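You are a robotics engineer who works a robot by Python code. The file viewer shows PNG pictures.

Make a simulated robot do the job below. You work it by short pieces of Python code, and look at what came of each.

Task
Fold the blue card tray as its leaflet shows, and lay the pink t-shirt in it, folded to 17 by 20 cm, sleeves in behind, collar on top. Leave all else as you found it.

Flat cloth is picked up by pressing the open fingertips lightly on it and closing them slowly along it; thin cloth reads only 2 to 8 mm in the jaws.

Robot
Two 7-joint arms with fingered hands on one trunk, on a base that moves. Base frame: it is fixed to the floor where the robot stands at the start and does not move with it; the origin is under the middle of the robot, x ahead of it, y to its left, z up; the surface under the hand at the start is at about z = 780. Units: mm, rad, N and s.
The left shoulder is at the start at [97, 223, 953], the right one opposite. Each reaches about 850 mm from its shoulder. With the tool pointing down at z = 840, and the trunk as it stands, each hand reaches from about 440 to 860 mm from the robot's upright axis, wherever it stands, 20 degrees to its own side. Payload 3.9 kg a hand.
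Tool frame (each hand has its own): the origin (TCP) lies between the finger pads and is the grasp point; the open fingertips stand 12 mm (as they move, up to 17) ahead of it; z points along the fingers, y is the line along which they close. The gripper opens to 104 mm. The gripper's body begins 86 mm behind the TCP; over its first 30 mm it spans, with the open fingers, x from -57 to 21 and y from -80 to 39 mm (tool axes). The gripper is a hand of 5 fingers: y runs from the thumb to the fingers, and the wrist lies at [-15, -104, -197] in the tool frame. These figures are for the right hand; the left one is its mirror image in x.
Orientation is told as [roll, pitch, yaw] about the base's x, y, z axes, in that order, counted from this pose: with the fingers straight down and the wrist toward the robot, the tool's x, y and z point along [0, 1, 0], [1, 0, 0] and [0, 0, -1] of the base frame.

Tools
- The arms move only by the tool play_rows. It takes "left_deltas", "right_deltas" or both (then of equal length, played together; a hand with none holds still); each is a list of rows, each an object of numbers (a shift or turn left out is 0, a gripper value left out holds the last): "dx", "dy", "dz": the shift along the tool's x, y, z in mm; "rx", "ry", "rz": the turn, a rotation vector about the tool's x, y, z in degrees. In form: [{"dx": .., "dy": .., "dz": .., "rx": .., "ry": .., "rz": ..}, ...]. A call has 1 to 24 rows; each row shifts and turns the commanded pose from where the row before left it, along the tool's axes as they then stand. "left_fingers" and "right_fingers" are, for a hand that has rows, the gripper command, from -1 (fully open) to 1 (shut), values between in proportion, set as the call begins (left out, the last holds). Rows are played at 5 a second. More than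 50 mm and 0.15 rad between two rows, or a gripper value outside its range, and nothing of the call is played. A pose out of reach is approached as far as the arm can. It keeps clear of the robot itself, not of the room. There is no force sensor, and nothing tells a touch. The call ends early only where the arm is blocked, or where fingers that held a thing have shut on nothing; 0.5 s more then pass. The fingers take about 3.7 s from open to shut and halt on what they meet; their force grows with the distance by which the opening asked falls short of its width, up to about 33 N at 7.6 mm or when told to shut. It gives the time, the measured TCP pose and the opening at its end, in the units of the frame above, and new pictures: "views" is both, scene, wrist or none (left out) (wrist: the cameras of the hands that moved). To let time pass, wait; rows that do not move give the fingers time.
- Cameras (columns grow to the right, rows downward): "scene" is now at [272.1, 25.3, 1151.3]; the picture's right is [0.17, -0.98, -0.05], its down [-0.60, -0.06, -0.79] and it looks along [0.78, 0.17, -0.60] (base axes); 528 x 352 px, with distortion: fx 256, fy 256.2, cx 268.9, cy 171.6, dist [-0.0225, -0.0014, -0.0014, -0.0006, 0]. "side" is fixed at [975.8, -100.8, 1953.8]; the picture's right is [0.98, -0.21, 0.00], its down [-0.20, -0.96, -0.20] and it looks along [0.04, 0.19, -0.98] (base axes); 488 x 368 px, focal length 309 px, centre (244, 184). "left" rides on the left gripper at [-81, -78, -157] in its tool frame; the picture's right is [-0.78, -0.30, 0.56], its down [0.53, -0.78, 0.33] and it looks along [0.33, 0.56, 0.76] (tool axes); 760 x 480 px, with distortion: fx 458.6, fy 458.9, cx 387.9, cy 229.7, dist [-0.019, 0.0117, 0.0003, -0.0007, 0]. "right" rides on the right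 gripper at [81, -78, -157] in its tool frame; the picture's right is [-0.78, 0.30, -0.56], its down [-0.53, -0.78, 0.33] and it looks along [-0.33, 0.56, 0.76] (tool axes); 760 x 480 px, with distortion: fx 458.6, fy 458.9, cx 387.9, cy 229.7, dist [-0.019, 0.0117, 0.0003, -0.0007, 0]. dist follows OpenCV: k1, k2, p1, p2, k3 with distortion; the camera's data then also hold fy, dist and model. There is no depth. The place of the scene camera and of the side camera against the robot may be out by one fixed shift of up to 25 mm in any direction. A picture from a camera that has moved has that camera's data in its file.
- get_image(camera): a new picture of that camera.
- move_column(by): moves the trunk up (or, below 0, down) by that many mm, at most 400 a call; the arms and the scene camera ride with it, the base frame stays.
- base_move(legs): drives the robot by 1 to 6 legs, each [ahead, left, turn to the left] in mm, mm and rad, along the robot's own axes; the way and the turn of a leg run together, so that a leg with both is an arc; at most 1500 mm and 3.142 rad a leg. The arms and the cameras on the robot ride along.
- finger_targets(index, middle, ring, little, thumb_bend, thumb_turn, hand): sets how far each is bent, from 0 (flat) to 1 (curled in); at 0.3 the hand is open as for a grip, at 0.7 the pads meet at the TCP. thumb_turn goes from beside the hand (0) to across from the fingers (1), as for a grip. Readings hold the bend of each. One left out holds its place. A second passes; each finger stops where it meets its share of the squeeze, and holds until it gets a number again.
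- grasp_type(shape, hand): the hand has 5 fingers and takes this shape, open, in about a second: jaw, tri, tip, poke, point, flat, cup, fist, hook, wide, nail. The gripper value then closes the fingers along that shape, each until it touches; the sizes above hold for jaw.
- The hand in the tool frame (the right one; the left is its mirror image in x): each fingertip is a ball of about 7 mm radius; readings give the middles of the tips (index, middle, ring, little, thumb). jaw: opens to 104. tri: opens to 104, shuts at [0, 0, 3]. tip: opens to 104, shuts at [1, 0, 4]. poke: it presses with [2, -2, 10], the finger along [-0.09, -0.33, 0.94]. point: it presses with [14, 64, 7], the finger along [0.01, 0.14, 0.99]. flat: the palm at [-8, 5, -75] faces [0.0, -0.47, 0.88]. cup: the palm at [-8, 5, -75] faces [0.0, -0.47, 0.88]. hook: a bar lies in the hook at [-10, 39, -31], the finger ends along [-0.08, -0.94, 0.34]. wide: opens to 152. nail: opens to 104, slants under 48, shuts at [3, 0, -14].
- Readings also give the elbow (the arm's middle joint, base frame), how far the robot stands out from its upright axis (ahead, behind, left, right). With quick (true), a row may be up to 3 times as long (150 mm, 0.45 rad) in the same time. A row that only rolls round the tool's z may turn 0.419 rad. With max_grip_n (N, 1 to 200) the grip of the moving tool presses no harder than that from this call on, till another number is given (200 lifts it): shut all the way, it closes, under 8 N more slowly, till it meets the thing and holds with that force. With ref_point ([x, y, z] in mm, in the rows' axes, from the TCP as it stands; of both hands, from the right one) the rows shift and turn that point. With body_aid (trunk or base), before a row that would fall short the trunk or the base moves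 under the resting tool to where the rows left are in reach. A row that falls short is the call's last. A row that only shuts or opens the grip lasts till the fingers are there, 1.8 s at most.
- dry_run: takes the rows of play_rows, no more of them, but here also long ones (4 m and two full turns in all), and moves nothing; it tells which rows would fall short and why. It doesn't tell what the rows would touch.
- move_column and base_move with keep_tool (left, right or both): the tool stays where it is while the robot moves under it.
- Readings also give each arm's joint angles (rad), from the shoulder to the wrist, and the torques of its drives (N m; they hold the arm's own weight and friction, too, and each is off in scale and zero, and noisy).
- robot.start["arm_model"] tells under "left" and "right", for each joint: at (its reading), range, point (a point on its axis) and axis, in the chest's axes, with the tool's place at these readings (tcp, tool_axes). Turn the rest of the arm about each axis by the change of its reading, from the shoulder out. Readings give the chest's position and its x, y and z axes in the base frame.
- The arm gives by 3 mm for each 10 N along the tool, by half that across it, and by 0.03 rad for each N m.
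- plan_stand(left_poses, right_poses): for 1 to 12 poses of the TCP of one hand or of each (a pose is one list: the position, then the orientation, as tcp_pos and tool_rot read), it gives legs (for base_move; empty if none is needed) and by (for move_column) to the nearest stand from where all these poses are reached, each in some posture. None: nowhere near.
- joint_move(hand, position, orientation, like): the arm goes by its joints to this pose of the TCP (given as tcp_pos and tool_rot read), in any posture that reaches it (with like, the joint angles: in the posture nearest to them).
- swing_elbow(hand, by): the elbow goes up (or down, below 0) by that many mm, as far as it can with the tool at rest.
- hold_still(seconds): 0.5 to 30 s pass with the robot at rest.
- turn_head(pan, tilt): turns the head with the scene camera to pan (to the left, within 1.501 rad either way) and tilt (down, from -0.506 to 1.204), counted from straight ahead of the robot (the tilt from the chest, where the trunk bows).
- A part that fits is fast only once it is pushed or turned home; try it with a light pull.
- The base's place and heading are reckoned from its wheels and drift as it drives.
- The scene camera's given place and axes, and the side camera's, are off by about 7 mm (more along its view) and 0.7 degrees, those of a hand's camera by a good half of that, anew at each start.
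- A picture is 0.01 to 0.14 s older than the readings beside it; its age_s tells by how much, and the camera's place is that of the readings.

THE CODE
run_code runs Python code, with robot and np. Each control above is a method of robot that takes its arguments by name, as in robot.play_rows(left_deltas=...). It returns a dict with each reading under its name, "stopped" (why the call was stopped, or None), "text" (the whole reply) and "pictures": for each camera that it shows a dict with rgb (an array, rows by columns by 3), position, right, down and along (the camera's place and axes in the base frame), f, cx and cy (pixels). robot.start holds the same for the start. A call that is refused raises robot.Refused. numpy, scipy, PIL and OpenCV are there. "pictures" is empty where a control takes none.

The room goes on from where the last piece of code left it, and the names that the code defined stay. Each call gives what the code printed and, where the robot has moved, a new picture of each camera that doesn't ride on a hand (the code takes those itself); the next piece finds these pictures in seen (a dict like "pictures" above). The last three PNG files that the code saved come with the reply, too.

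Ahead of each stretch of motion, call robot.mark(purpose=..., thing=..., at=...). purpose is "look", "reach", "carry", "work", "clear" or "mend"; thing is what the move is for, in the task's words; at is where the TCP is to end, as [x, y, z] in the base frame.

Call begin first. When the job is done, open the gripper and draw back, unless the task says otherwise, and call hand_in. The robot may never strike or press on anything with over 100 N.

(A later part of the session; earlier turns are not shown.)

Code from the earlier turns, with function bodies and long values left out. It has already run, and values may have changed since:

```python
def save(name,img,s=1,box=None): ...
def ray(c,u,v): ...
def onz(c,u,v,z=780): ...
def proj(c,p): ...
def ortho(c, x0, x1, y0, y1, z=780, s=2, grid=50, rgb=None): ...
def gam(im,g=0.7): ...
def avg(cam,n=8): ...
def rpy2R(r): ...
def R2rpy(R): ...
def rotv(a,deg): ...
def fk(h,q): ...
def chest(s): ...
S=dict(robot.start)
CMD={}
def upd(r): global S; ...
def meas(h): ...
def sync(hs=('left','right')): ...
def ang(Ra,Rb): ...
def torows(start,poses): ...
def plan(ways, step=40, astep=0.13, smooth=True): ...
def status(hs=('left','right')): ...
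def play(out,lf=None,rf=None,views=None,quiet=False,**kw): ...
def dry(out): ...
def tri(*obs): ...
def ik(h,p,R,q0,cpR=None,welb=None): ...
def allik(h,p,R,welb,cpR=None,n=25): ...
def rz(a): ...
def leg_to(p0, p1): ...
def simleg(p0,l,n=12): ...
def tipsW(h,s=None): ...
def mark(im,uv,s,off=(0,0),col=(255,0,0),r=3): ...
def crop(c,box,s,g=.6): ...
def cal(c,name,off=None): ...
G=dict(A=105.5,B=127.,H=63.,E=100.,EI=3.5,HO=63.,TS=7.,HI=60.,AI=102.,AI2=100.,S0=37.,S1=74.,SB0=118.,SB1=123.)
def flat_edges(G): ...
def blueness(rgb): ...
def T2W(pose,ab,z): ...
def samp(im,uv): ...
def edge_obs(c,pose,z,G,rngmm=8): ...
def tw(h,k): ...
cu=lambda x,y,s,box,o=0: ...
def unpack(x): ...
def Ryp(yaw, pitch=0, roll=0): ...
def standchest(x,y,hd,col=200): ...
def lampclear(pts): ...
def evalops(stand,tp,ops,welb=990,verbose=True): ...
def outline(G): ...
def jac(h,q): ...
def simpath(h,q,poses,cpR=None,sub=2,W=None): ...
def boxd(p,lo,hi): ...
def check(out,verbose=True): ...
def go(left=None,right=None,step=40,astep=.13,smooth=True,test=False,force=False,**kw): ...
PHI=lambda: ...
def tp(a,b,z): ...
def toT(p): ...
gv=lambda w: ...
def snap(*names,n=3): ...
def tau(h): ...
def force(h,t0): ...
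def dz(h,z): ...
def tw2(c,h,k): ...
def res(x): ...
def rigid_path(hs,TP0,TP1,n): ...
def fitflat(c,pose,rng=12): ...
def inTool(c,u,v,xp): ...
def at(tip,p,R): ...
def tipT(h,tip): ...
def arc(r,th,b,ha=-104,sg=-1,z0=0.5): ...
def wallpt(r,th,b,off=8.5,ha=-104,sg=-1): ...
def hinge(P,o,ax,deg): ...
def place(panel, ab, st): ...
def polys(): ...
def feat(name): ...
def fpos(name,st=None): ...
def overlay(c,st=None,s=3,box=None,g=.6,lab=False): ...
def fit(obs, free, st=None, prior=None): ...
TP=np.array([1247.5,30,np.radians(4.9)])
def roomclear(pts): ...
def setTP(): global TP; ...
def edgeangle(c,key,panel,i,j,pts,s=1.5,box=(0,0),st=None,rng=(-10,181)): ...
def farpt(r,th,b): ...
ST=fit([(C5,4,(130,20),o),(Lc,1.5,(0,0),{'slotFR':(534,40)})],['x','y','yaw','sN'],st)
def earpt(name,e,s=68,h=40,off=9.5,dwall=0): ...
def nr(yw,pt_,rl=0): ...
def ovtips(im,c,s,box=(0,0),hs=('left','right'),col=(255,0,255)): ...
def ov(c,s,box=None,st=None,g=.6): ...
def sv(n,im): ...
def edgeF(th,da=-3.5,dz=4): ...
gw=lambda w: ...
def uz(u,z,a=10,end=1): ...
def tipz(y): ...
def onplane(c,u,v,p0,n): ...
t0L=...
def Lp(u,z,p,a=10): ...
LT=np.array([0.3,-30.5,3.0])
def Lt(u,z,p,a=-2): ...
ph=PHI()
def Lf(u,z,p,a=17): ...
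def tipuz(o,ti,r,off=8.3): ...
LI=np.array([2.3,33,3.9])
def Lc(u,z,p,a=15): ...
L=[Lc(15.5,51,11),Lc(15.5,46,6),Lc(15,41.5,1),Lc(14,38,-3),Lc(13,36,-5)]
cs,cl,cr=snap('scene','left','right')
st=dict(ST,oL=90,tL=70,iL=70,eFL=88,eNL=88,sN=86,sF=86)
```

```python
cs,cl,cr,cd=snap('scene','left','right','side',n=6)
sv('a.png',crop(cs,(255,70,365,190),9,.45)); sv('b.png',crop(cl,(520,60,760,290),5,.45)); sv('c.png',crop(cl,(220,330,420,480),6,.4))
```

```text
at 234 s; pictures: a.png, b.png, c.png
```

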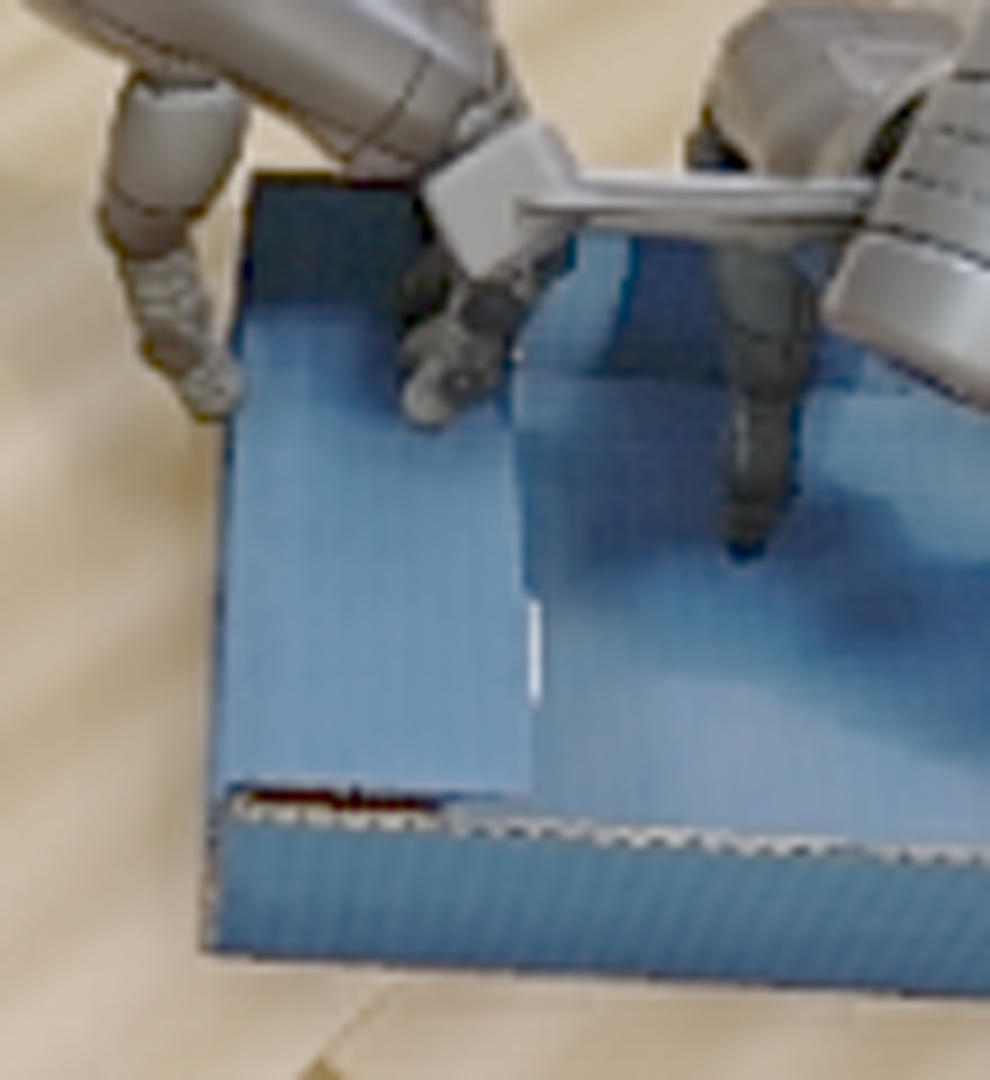

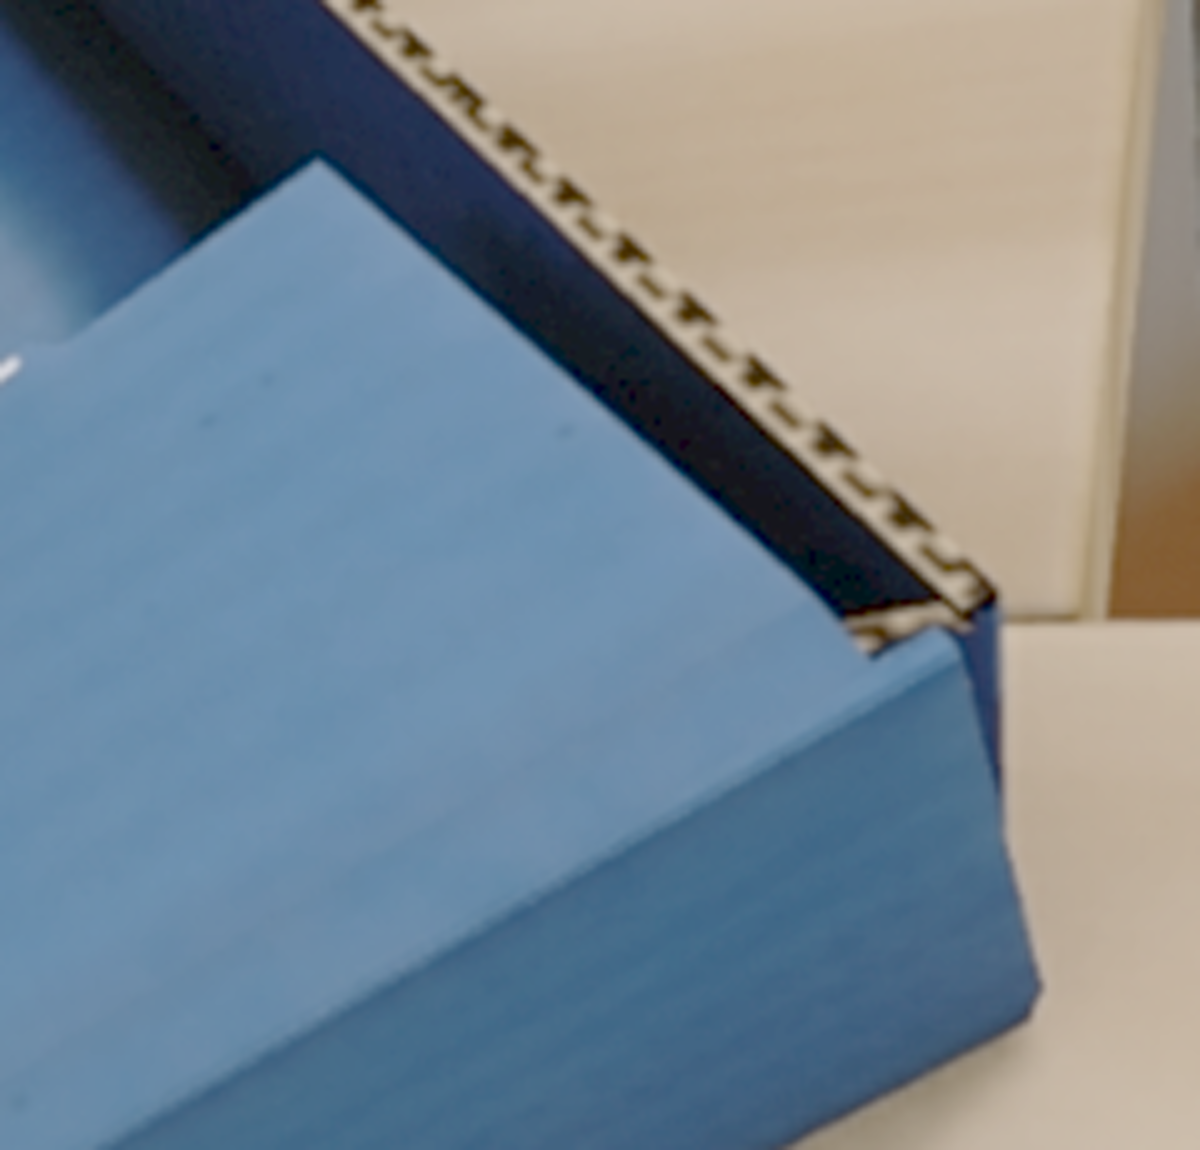

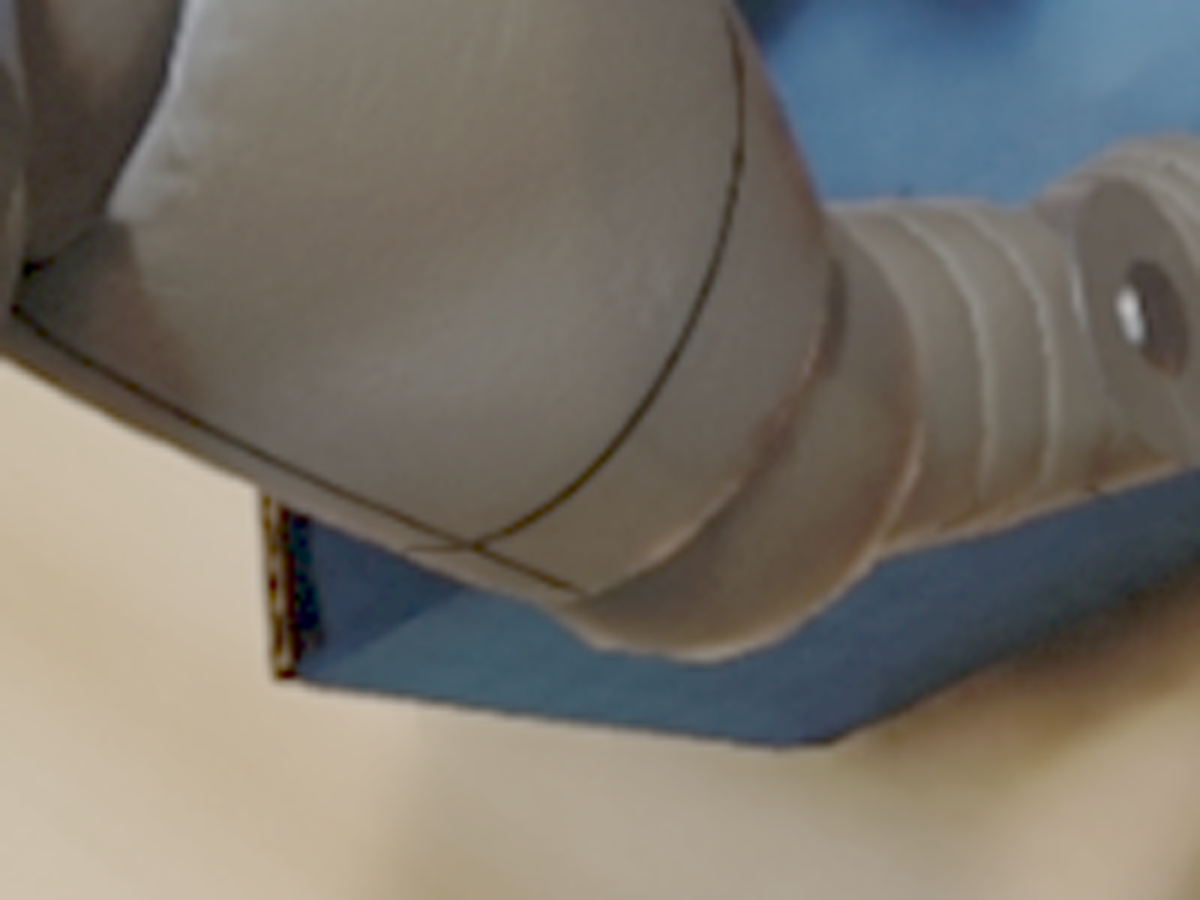

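```python
st=fit([(cl,1.5,np.array([0,0]),{'oL3':(1092,397),'oL0':(533,684),'sN1':(1078,272)}),(cl,5,np.array([520,60]),{'iL2':(318,157),'oL2':(958,660)}),
  (cs,9,np.array([255,70]),{'iL2':(532,795),'b1':(207,950),'sN1':(238,808)})],['x','y','yaw','sN','oL','tL','iL'],st=dict(ST,oL=91,tL=55,iL=42,sN=86,sF=87,eNL=115,eFL=115),prior={'yaw':(42.8,.7),'iL':(45,10)})
ST.update(st); setTP(); ph=PHI(); print(toT(tipsW('left')).round(1))
LI=np.array([2.3,29.5,3.9])
L=[Lf(44,80,8,20),Lf(39,82,17,20),Lf(37,81,27,20)]
robot.mark(purpose='mend',thing='blue card tray: free the ears under the left inner wall',at=[float(v) for v in L[-1][0]])
go(left=L,step=9,lf=gv(44))
print(toT(tipsW('left')).round(1),force('left',t0L))
cs,cl,cr=snap('scene','left','right')
st=dict(ST,oL=85,tL=45,iL=42,eFL=86,eNL=86,sN=82)
sv('a.png',ov(cs,4,(220,30,480,200),st)); sv('b.png',crop(cl,(380,0,760,320),3,.5)); sv('c.png',ov(cr,1.5,None,st,g=.5))
```

```text
{'x': 1262.4, 'y': 86.7, 'yaw': 43.1, 'sN': 85.7, 'oL': 91.4, 'tL': 54.0, 'iL': 39.8} rms px 1.24
[[ 10.9  79.2  71.1]
 [ 27.8  78.3  71.8]
 [ 44.4  81.   74.9]
 [ 59.4  79.7  87.2]
 [ 15.9 128.9  67. ]]
 check left 6 rows; least clearance desk 102 | limit j2 0.44 | err 0 | elbow z 957..1009 end [795. 230. 957.]
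left tcp [1195.9  183.5  850.7] rpy [  0.1 -26.7 -47. ] err [ 0.9 -1.2 -1.8] 0.3deg w 44.8 elbow [794.0, 232.0, 958.0] q [1.28, 0.12, -1.04, 0.96, 1.97, -1.19, -1.23]
[[ 11.5  88.6  79.4]
 [ 28.5  87.6  78.9]
 [ 45.9  89.5  82.6]
 [ 60.8  92.6  94.2]
 [ 17.7 141.6  52.5]] [-2.7  3.4  2.9]
at 236 s; pictures: scene, side, a.png, b.png, c.png
```

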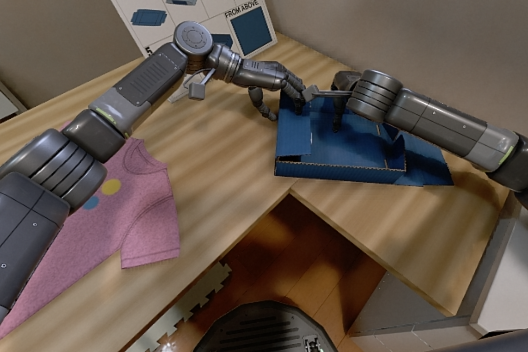

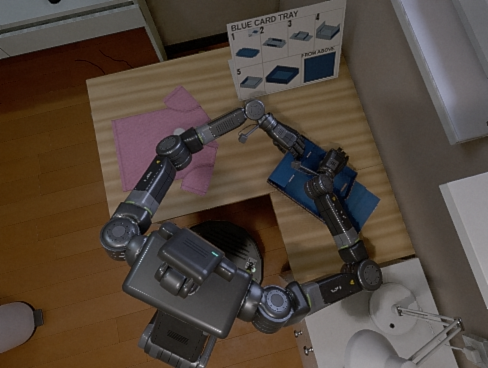

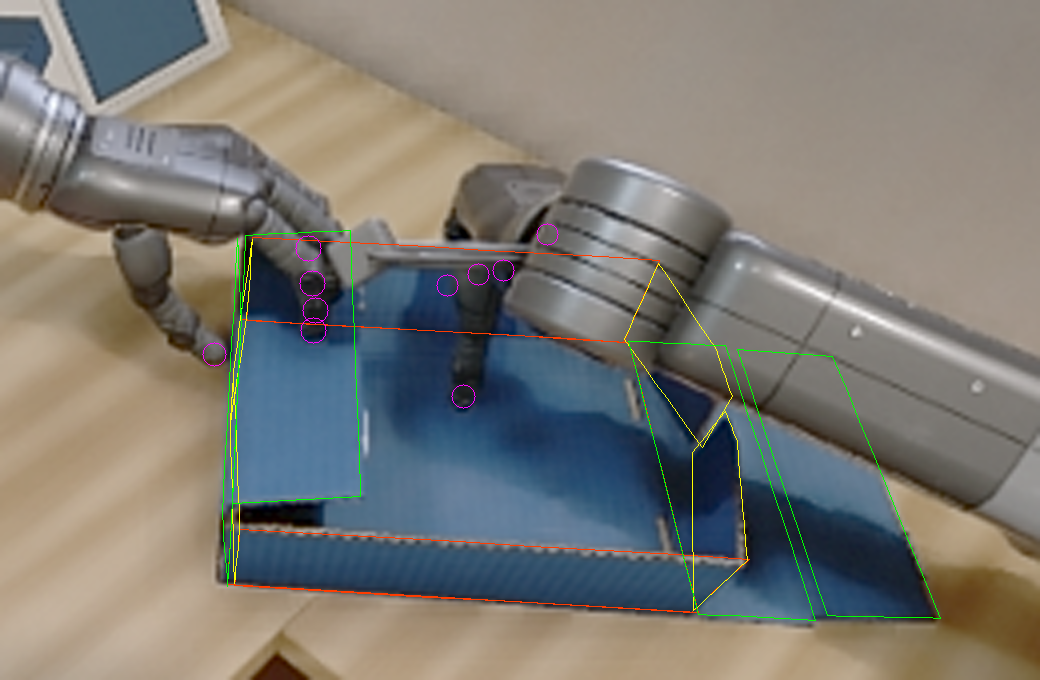

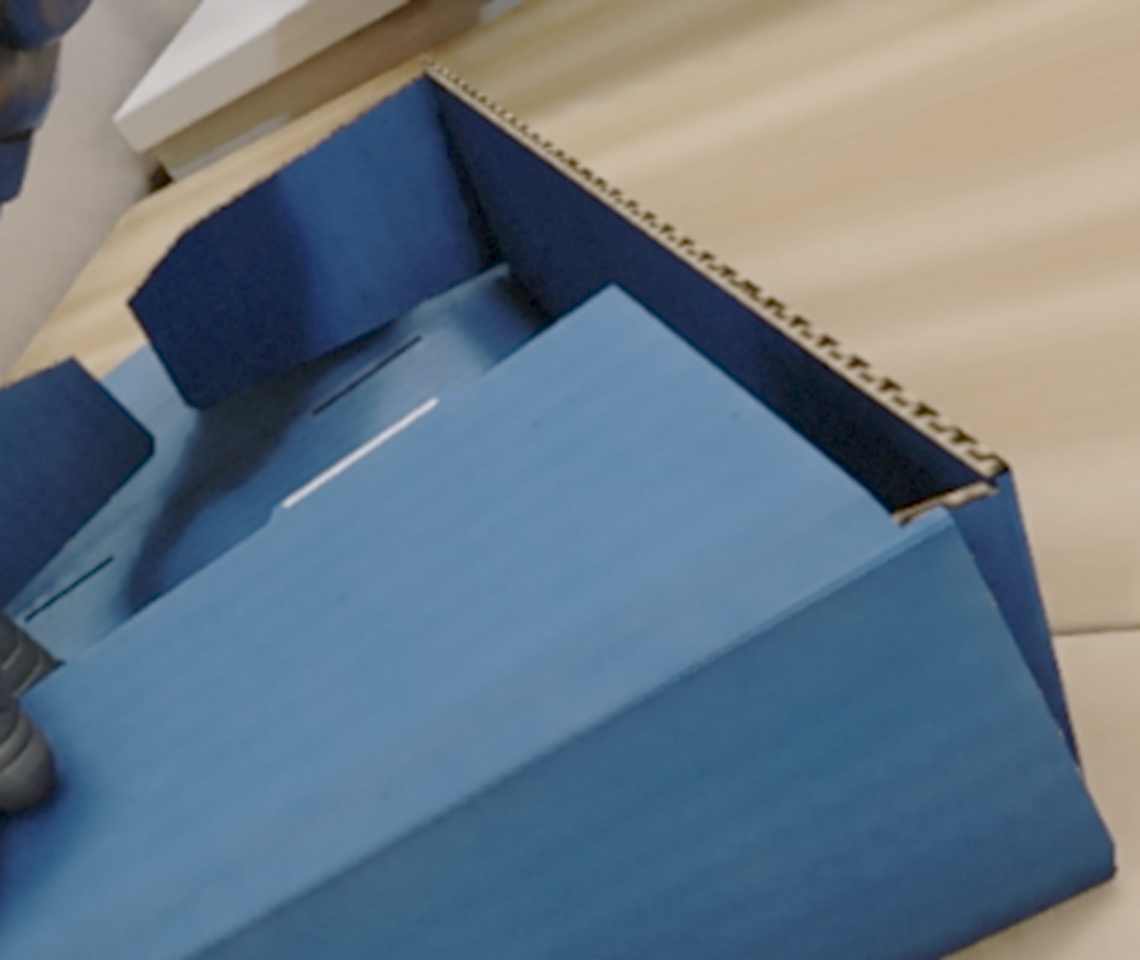

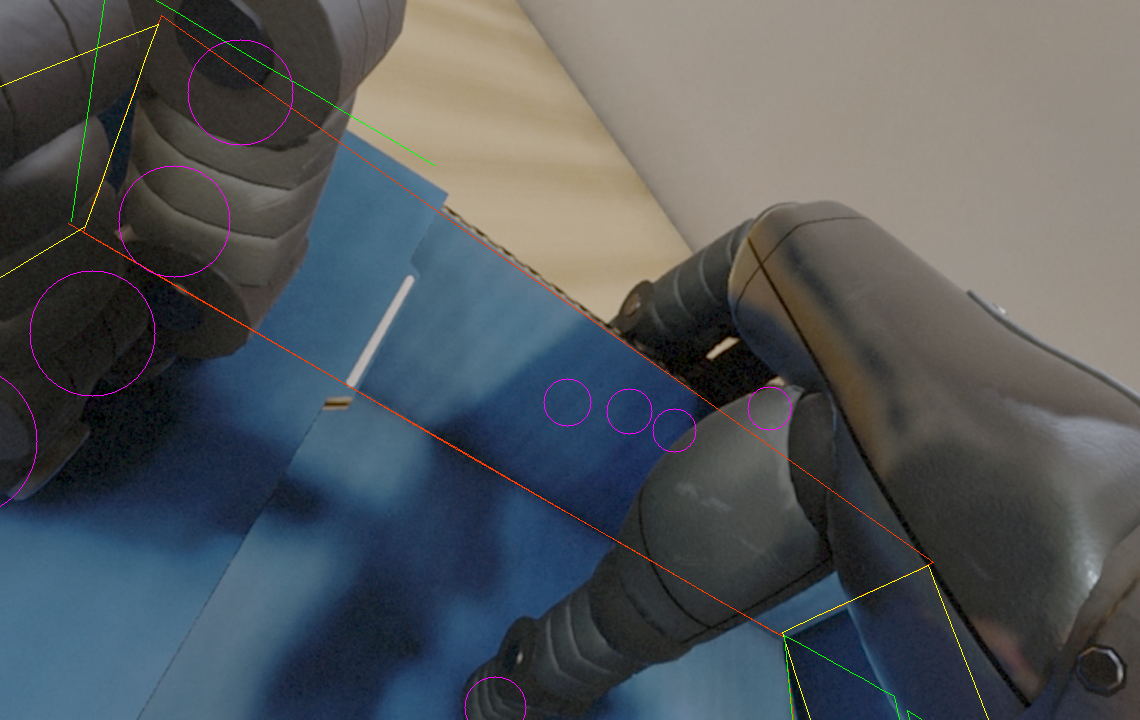

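```python
b3=np.array([380,0])
st=fit([(cl,3,b3,{'oL3':(1115,862),'sN1':(1004,470),'iL2':(613,286),'oL2':(948,515),'sN2':(430,68),'slotNR':(368,375)}),
  (cs,4,np.array([220,30]),{'iL2':(362,500),'b1':(218,581),'sN1':(232,527),'slotNR':(664,535),'slotFR':(632,399),'iR2':(937,620)}),
  (cr,1.5,np.array([0,0]),{'iL1':(448,192)})],['x','y','yaw','sN','oL','tL','iL'],st=dict(ST,oL=88,tL=50,iL=38,sN=83),prior={'iL':(38,10)})
print(edgeangle(cl,'eNL','eNL',1,2,[(990,490),(945,504),(902,518)],3,b3,st,rng=(60,150)))
for e in (88,100): sv('a.png' if e==88 else 'b.png',ov(cl,6,(600,110,760,310),dict(st,eNL=e),g=.5))
print(toT(tipsW('right')).round(1))
```

```text
{'x': 1260.7, 'y': 88.1, 'yaw': 42.2, 'sN': 81.8, 'oL': 89.7, 'tL': 46.8, 'iL': 38.9} rms px 1.23
(np.float64(100.0), np.float64(1.1))
[[119.2  -3.9  26.4]
 [125.2 -23.   32. ]
 [125.2 -38.3  35.9]
 [138.3 -62.4  54.8]
 [ 38.2 -10.6   9.8]]
at 236 s; pictures: a.png, b.png
```

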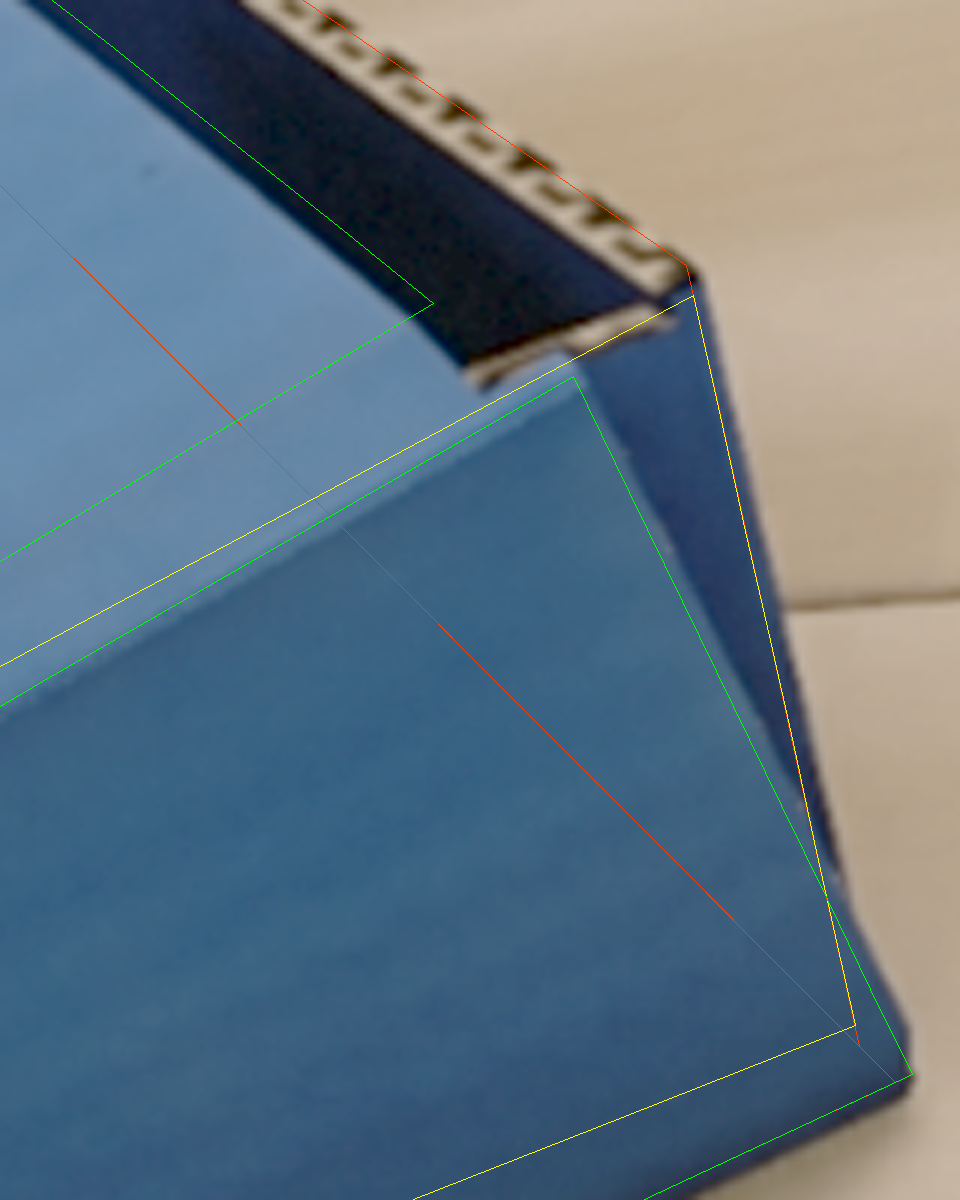

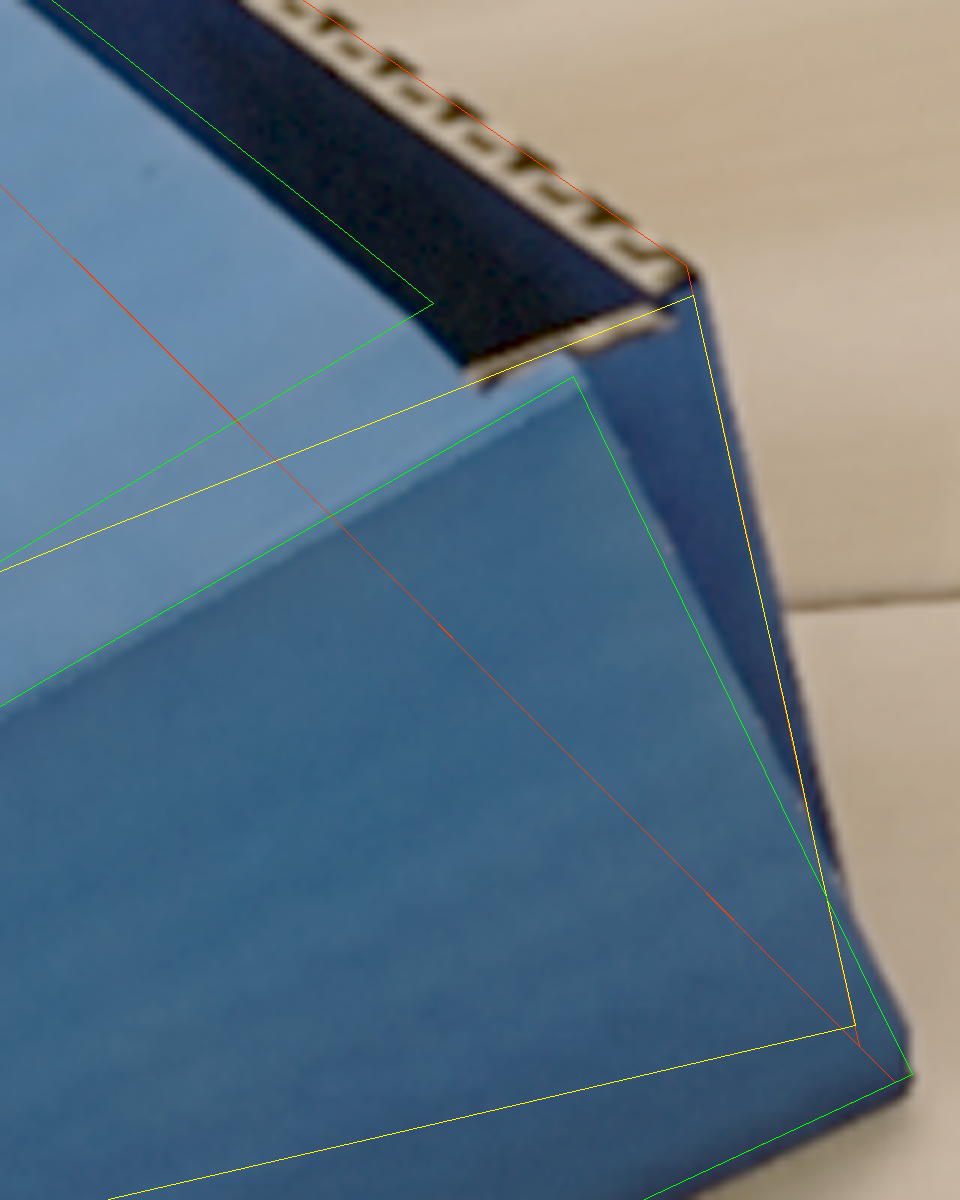

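```python
ST.update(st); ST['yaw']=42.5; setTP(); ph=PHI()
T=toT(tipsW('left')); print(T.round(1), 'tip u',G['B']-T[:2,1].mean(), [tipuz(89.7,85.7,r).round(1) for r in (33,35,37)])
r0=35.5; L=[]
for o,ti,r,p in [(85.5,86,r0,27),(85,96,r0-.8,25),(85,106,r0-1.5,22),(85,118,r0-2,18)]:
    u,z=tipuz(o,ti,r); z-=np.interp(ti,[86,118],[0,3]); L.append(Lf(u,z,p,20)); print(ti,round(u),round(z),toT(L[-1][0]+L[-1][1]@LT).round(0))
robot.mark(purpose='work',thing='blue card tray: roll the left inner wall over',at=[float(v) for v in L[-1][0]])
go(left=L,step=6)
print(toT(tipsW('left')).round(1),force('left',t0L))
cs,cl,cr=snap('scene','left','right')
st=dict(ST,oL=85,tL=62,iL=54,eFL=86,eNL=86,sN=86)
sv('a.png',ov(cs,4,(220,30,480,200),st)); sv('b.png',ov(cl,3,(380,0,760,320),st,.5)); sv('c.png',ov(cr,1.5,None,st,g=.5))
```

```text
[[ 10.9  86.4  79.4]
 [ 27.9  85.6  78.9]
 [ 45.3  87.7  82.6]
 [ 60.1  91.   94.2]
 [ 16.5 139.5  52.5]] tip u 40.57769429266045 [array([36.6, 80.6]), array([38.6, 80.7]), array([40.6, 80.9])]
86 33 83 [[ 18. 147.  57.]]
96 34 76 [[ 18. 147.  52.]]
106 35 69 [[ 18. 148.  47.]]
118 34 60 [[ 18. 150.  42.]]
 check left 7 rows; least clearance desk 105 | limit j2 0.50 | err 0 | elbow z 960..974 end [804. 231. 974.]
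left tcp [1192.7  187.5  837.2] rpy [  0.2 -17.8 -47.9] err [ 1.1 -2.3  1.3] 0.4deg w 45.0 elbow [804.0, 232.0, 973.0] q [1.33, 0.09, -1.11, 0.94, 1.89, -1.22, -1.17]
[[ 10.8  90.4  61.5]
 [ 27.8  89.4  60.9]
 [ 45.2  90.6  64.8]
 [ 60.1  91.8  76.9]
 [ 17.3 146.9  43.1]] [-0.4  0.5  5.4]
at 238 s; pictures: scene, side, a.png, b.png, c.png
```

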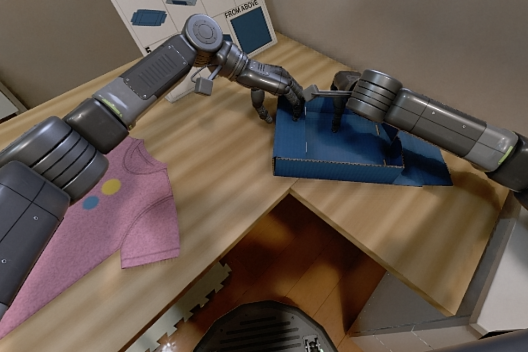

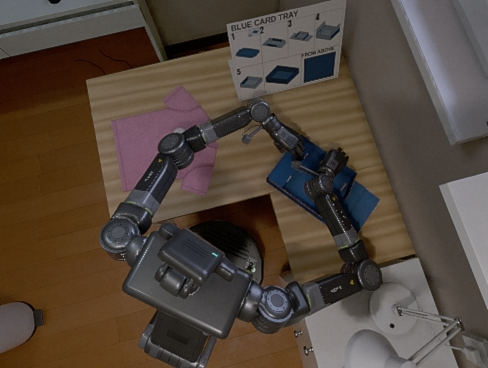

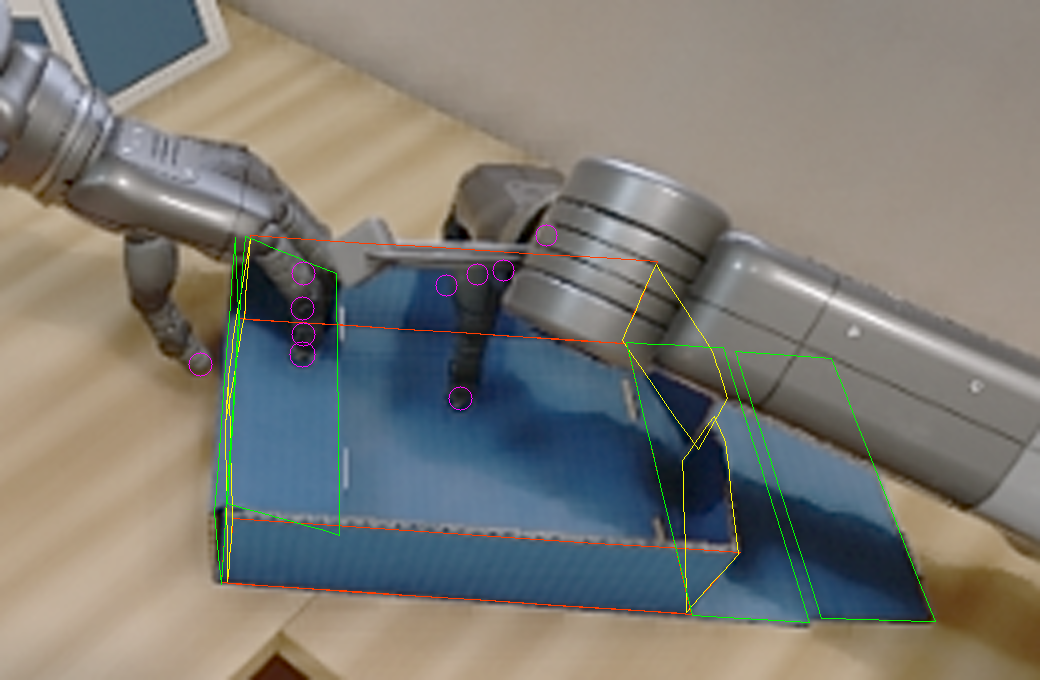

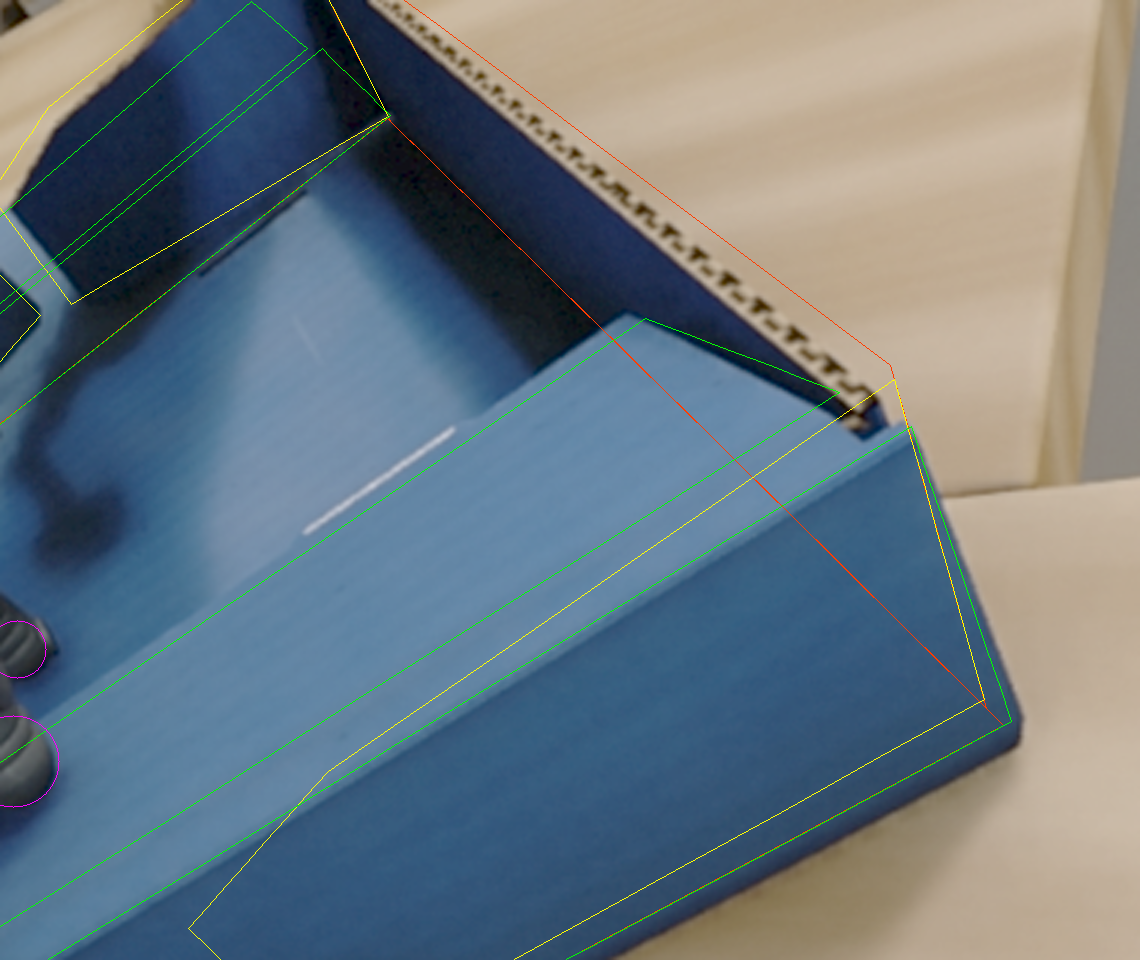

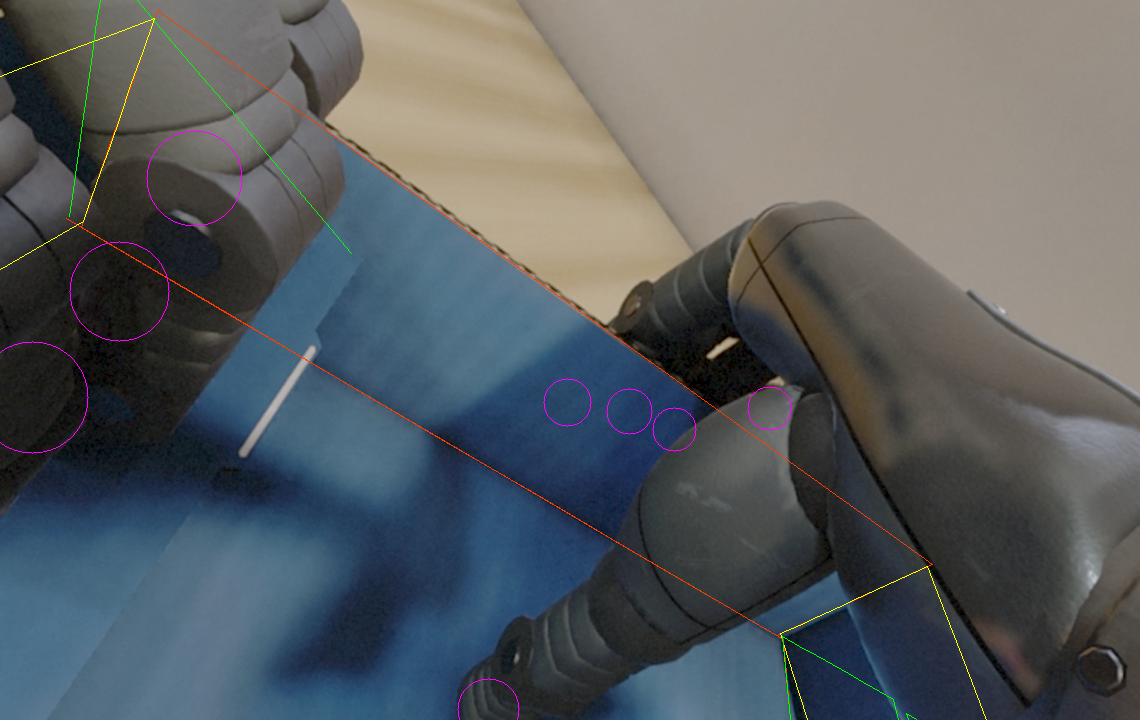

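```python
ST['x']+=-np.sin(TP[2])*2; ST['y']+=np.cos(TP[2])*2; setTP()
tipsq=[(36.5,55),(32.6,46.5),(28.5,39),(24,33),(19.7,29),(16.5,26.5),(15,25)]; thq=[(-16,42),(-14,41),(-12.5,39.5),(-11.5,37),(-10.5,34),(-10,31),(-9.5,29)]
L=[]
for (u,z),(ut,zt) in zip(tipsq,thq):
    p=np.degrees(np.arctan2(z-zt,u-ut)); L.append(at(np.array([0,0,3.4]),uz((u+ut)/2,(z+zt)/2,19),Ryp(ph-90,p))); print(round(p),toT(L[-1][0]).round(1))
print(toT(CMD['left'][0]))
go(left=L,step=14,astep=.149,lf=1)
print(S['left_fingertips'],toT(tipsW('left')).round(1),force('left',t0L))
cs,cl,cr=snap('scene','left','right')
st=dict(ST,oL=90,tL=90,iL=90,eFL=90,eNL=90,sN=90,sF=90)
sv('a.png',ov(cs,4,(220,30,480,200),st)); sv('b.png',ov(cl,1.5,None,st,.5)); sv('c.png',ov(cr,1.5,None,st,g=.5))
```

```text
14 [[ 19.  117.2  51.8]]
7 [[ 19.  117.7  47.1]]
-1 [[ 19.  118.6  42.6]]
-6 [[ 19.  120.   38.4]]
-9 [[ 19.  121.4  34.9]]
-10 [[ 19.  122.8  32.1]]
-9 [[ 19.  123.3  30.4]]
[[ 17.7 119.6  54.5]]
 check left 7 rows; least clearance desk 126 | limit j2 0.34 | err 0 | elbow z 982..1024 end [ 853.  209. 1021.]
left tcp [1190.7  192.2  810.2] rpy [  0.1   9.9 -47.6] err [ 0.6 -1.2 -1.6] 0.7deg w 30.8 elbow [853.0, 213.0, 1030.0] q [1.53, -0.06, -1.44, 0.85, 1.73, -1.27, -0.96]
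[[-5.8, 27.4, 4.2], [11.1, 29.0, 4.3], [26.8, 25.4, 0.5], [41.3, 25.0, -12.5], [-0.9, -12.9, 1.8]] [[ 12.8  95.8  19.9]
 [ 29.7  94.2  19.6]
 [ 45.4  97.   24. ]
 [ 59.9  95.1  36.9]
 [ 17.8 135.   29.2]] [-4.9 -1.   5.3]
at 240 s; pictures: scene, side, a.png, b.png, c.png
```

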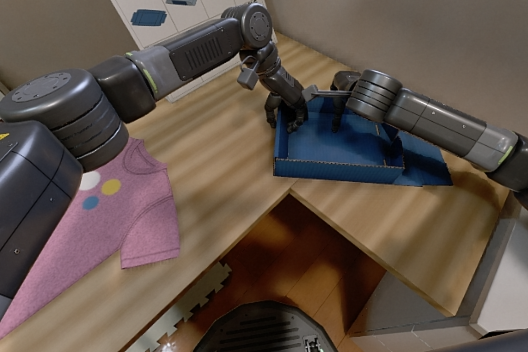

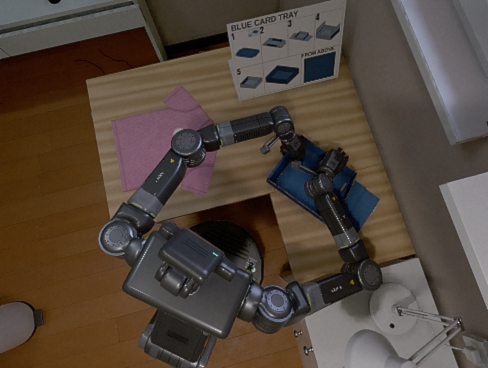

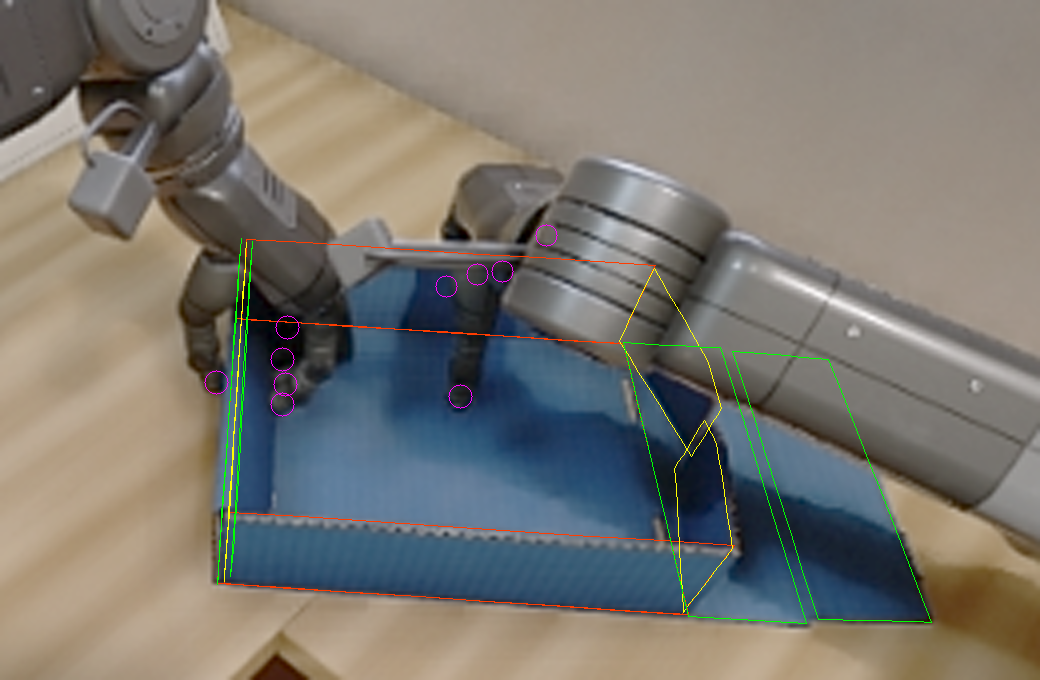

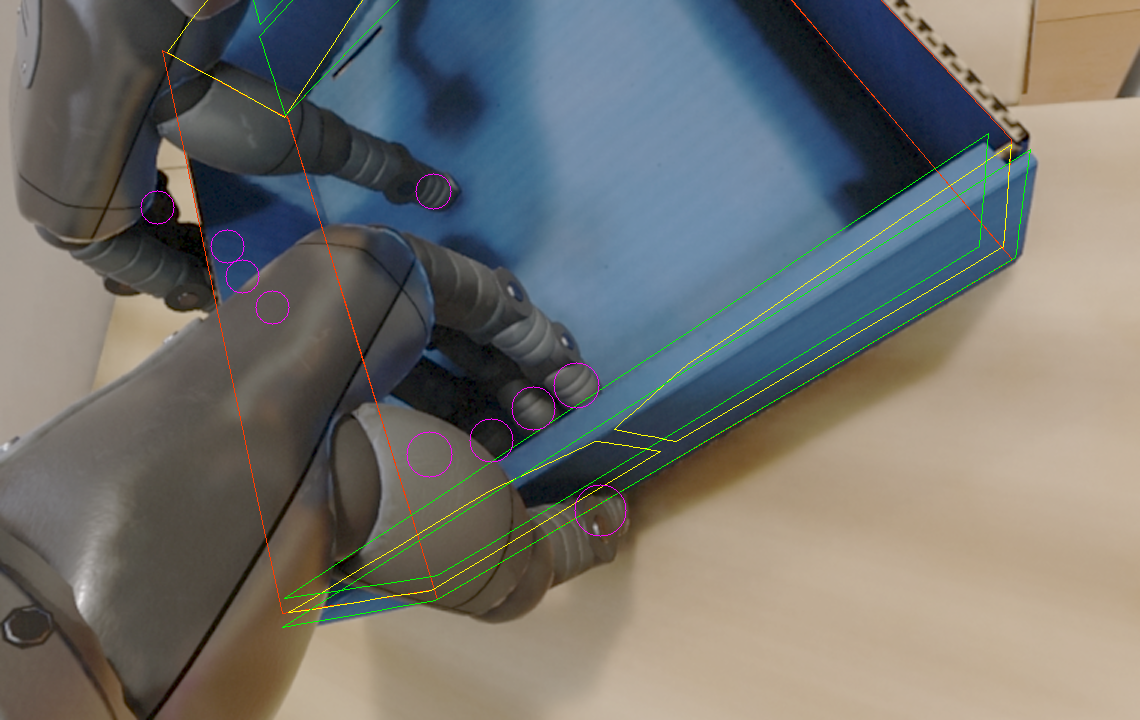

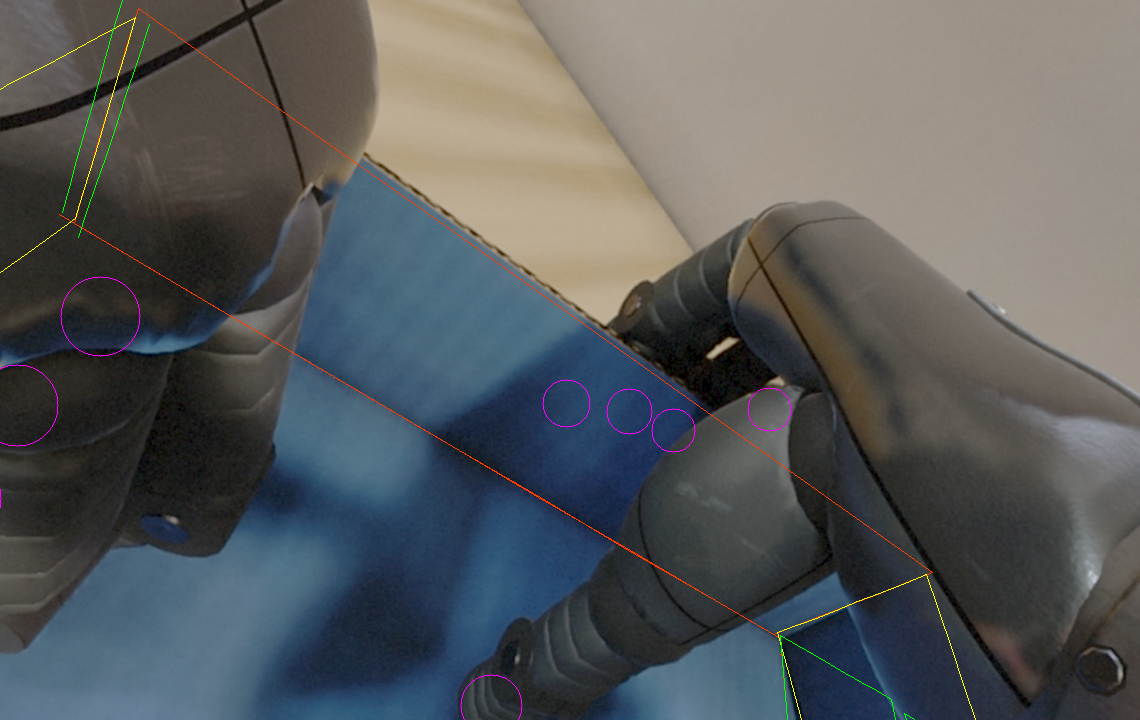

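```python
upd(robot.hold_still(seconds=1.0)); status(['left'])
print(S['left_fingertips'],toT(tipsW('left')).round(1),force('left',t0L))
cs,cl,cr=snap('scene','left','right')
sv('a.png',crop(cs,(255,70,365,190),8,.45)); sv('b.png',ov(cl,1.5,None,st,.5))
```

```text
left tcp [1189.9  192.3  809.7] rpy [ -0.1  10.1 -47.6] err [-0.2 -1.1 -2.1] 0.8deg w 26.5 elbow [853.0, 213.0, 1030.0] q [1.53, -0.06, -1.44, 0.84, 1.73, -1.28, -0.96]
[[-5.3, 25.2, 4.1], [10.7, 25.9, 2.3], [28.4, 22.6, 0.7], [43.0, 22.6, -11.9], [-0.6, -9.4, 2.5]] [[ 12.8  98.5  19.9]
 [ 28.8  97.5  21.5]
 [ 46.5 100.4  23.6]
 [ 61.1  98.2  36. ]
 [ 17.6 132.3  27.5]] [-4.6 -0.6  4.2]
at 241 s; pictures: scene, side, a.png, b.png
```

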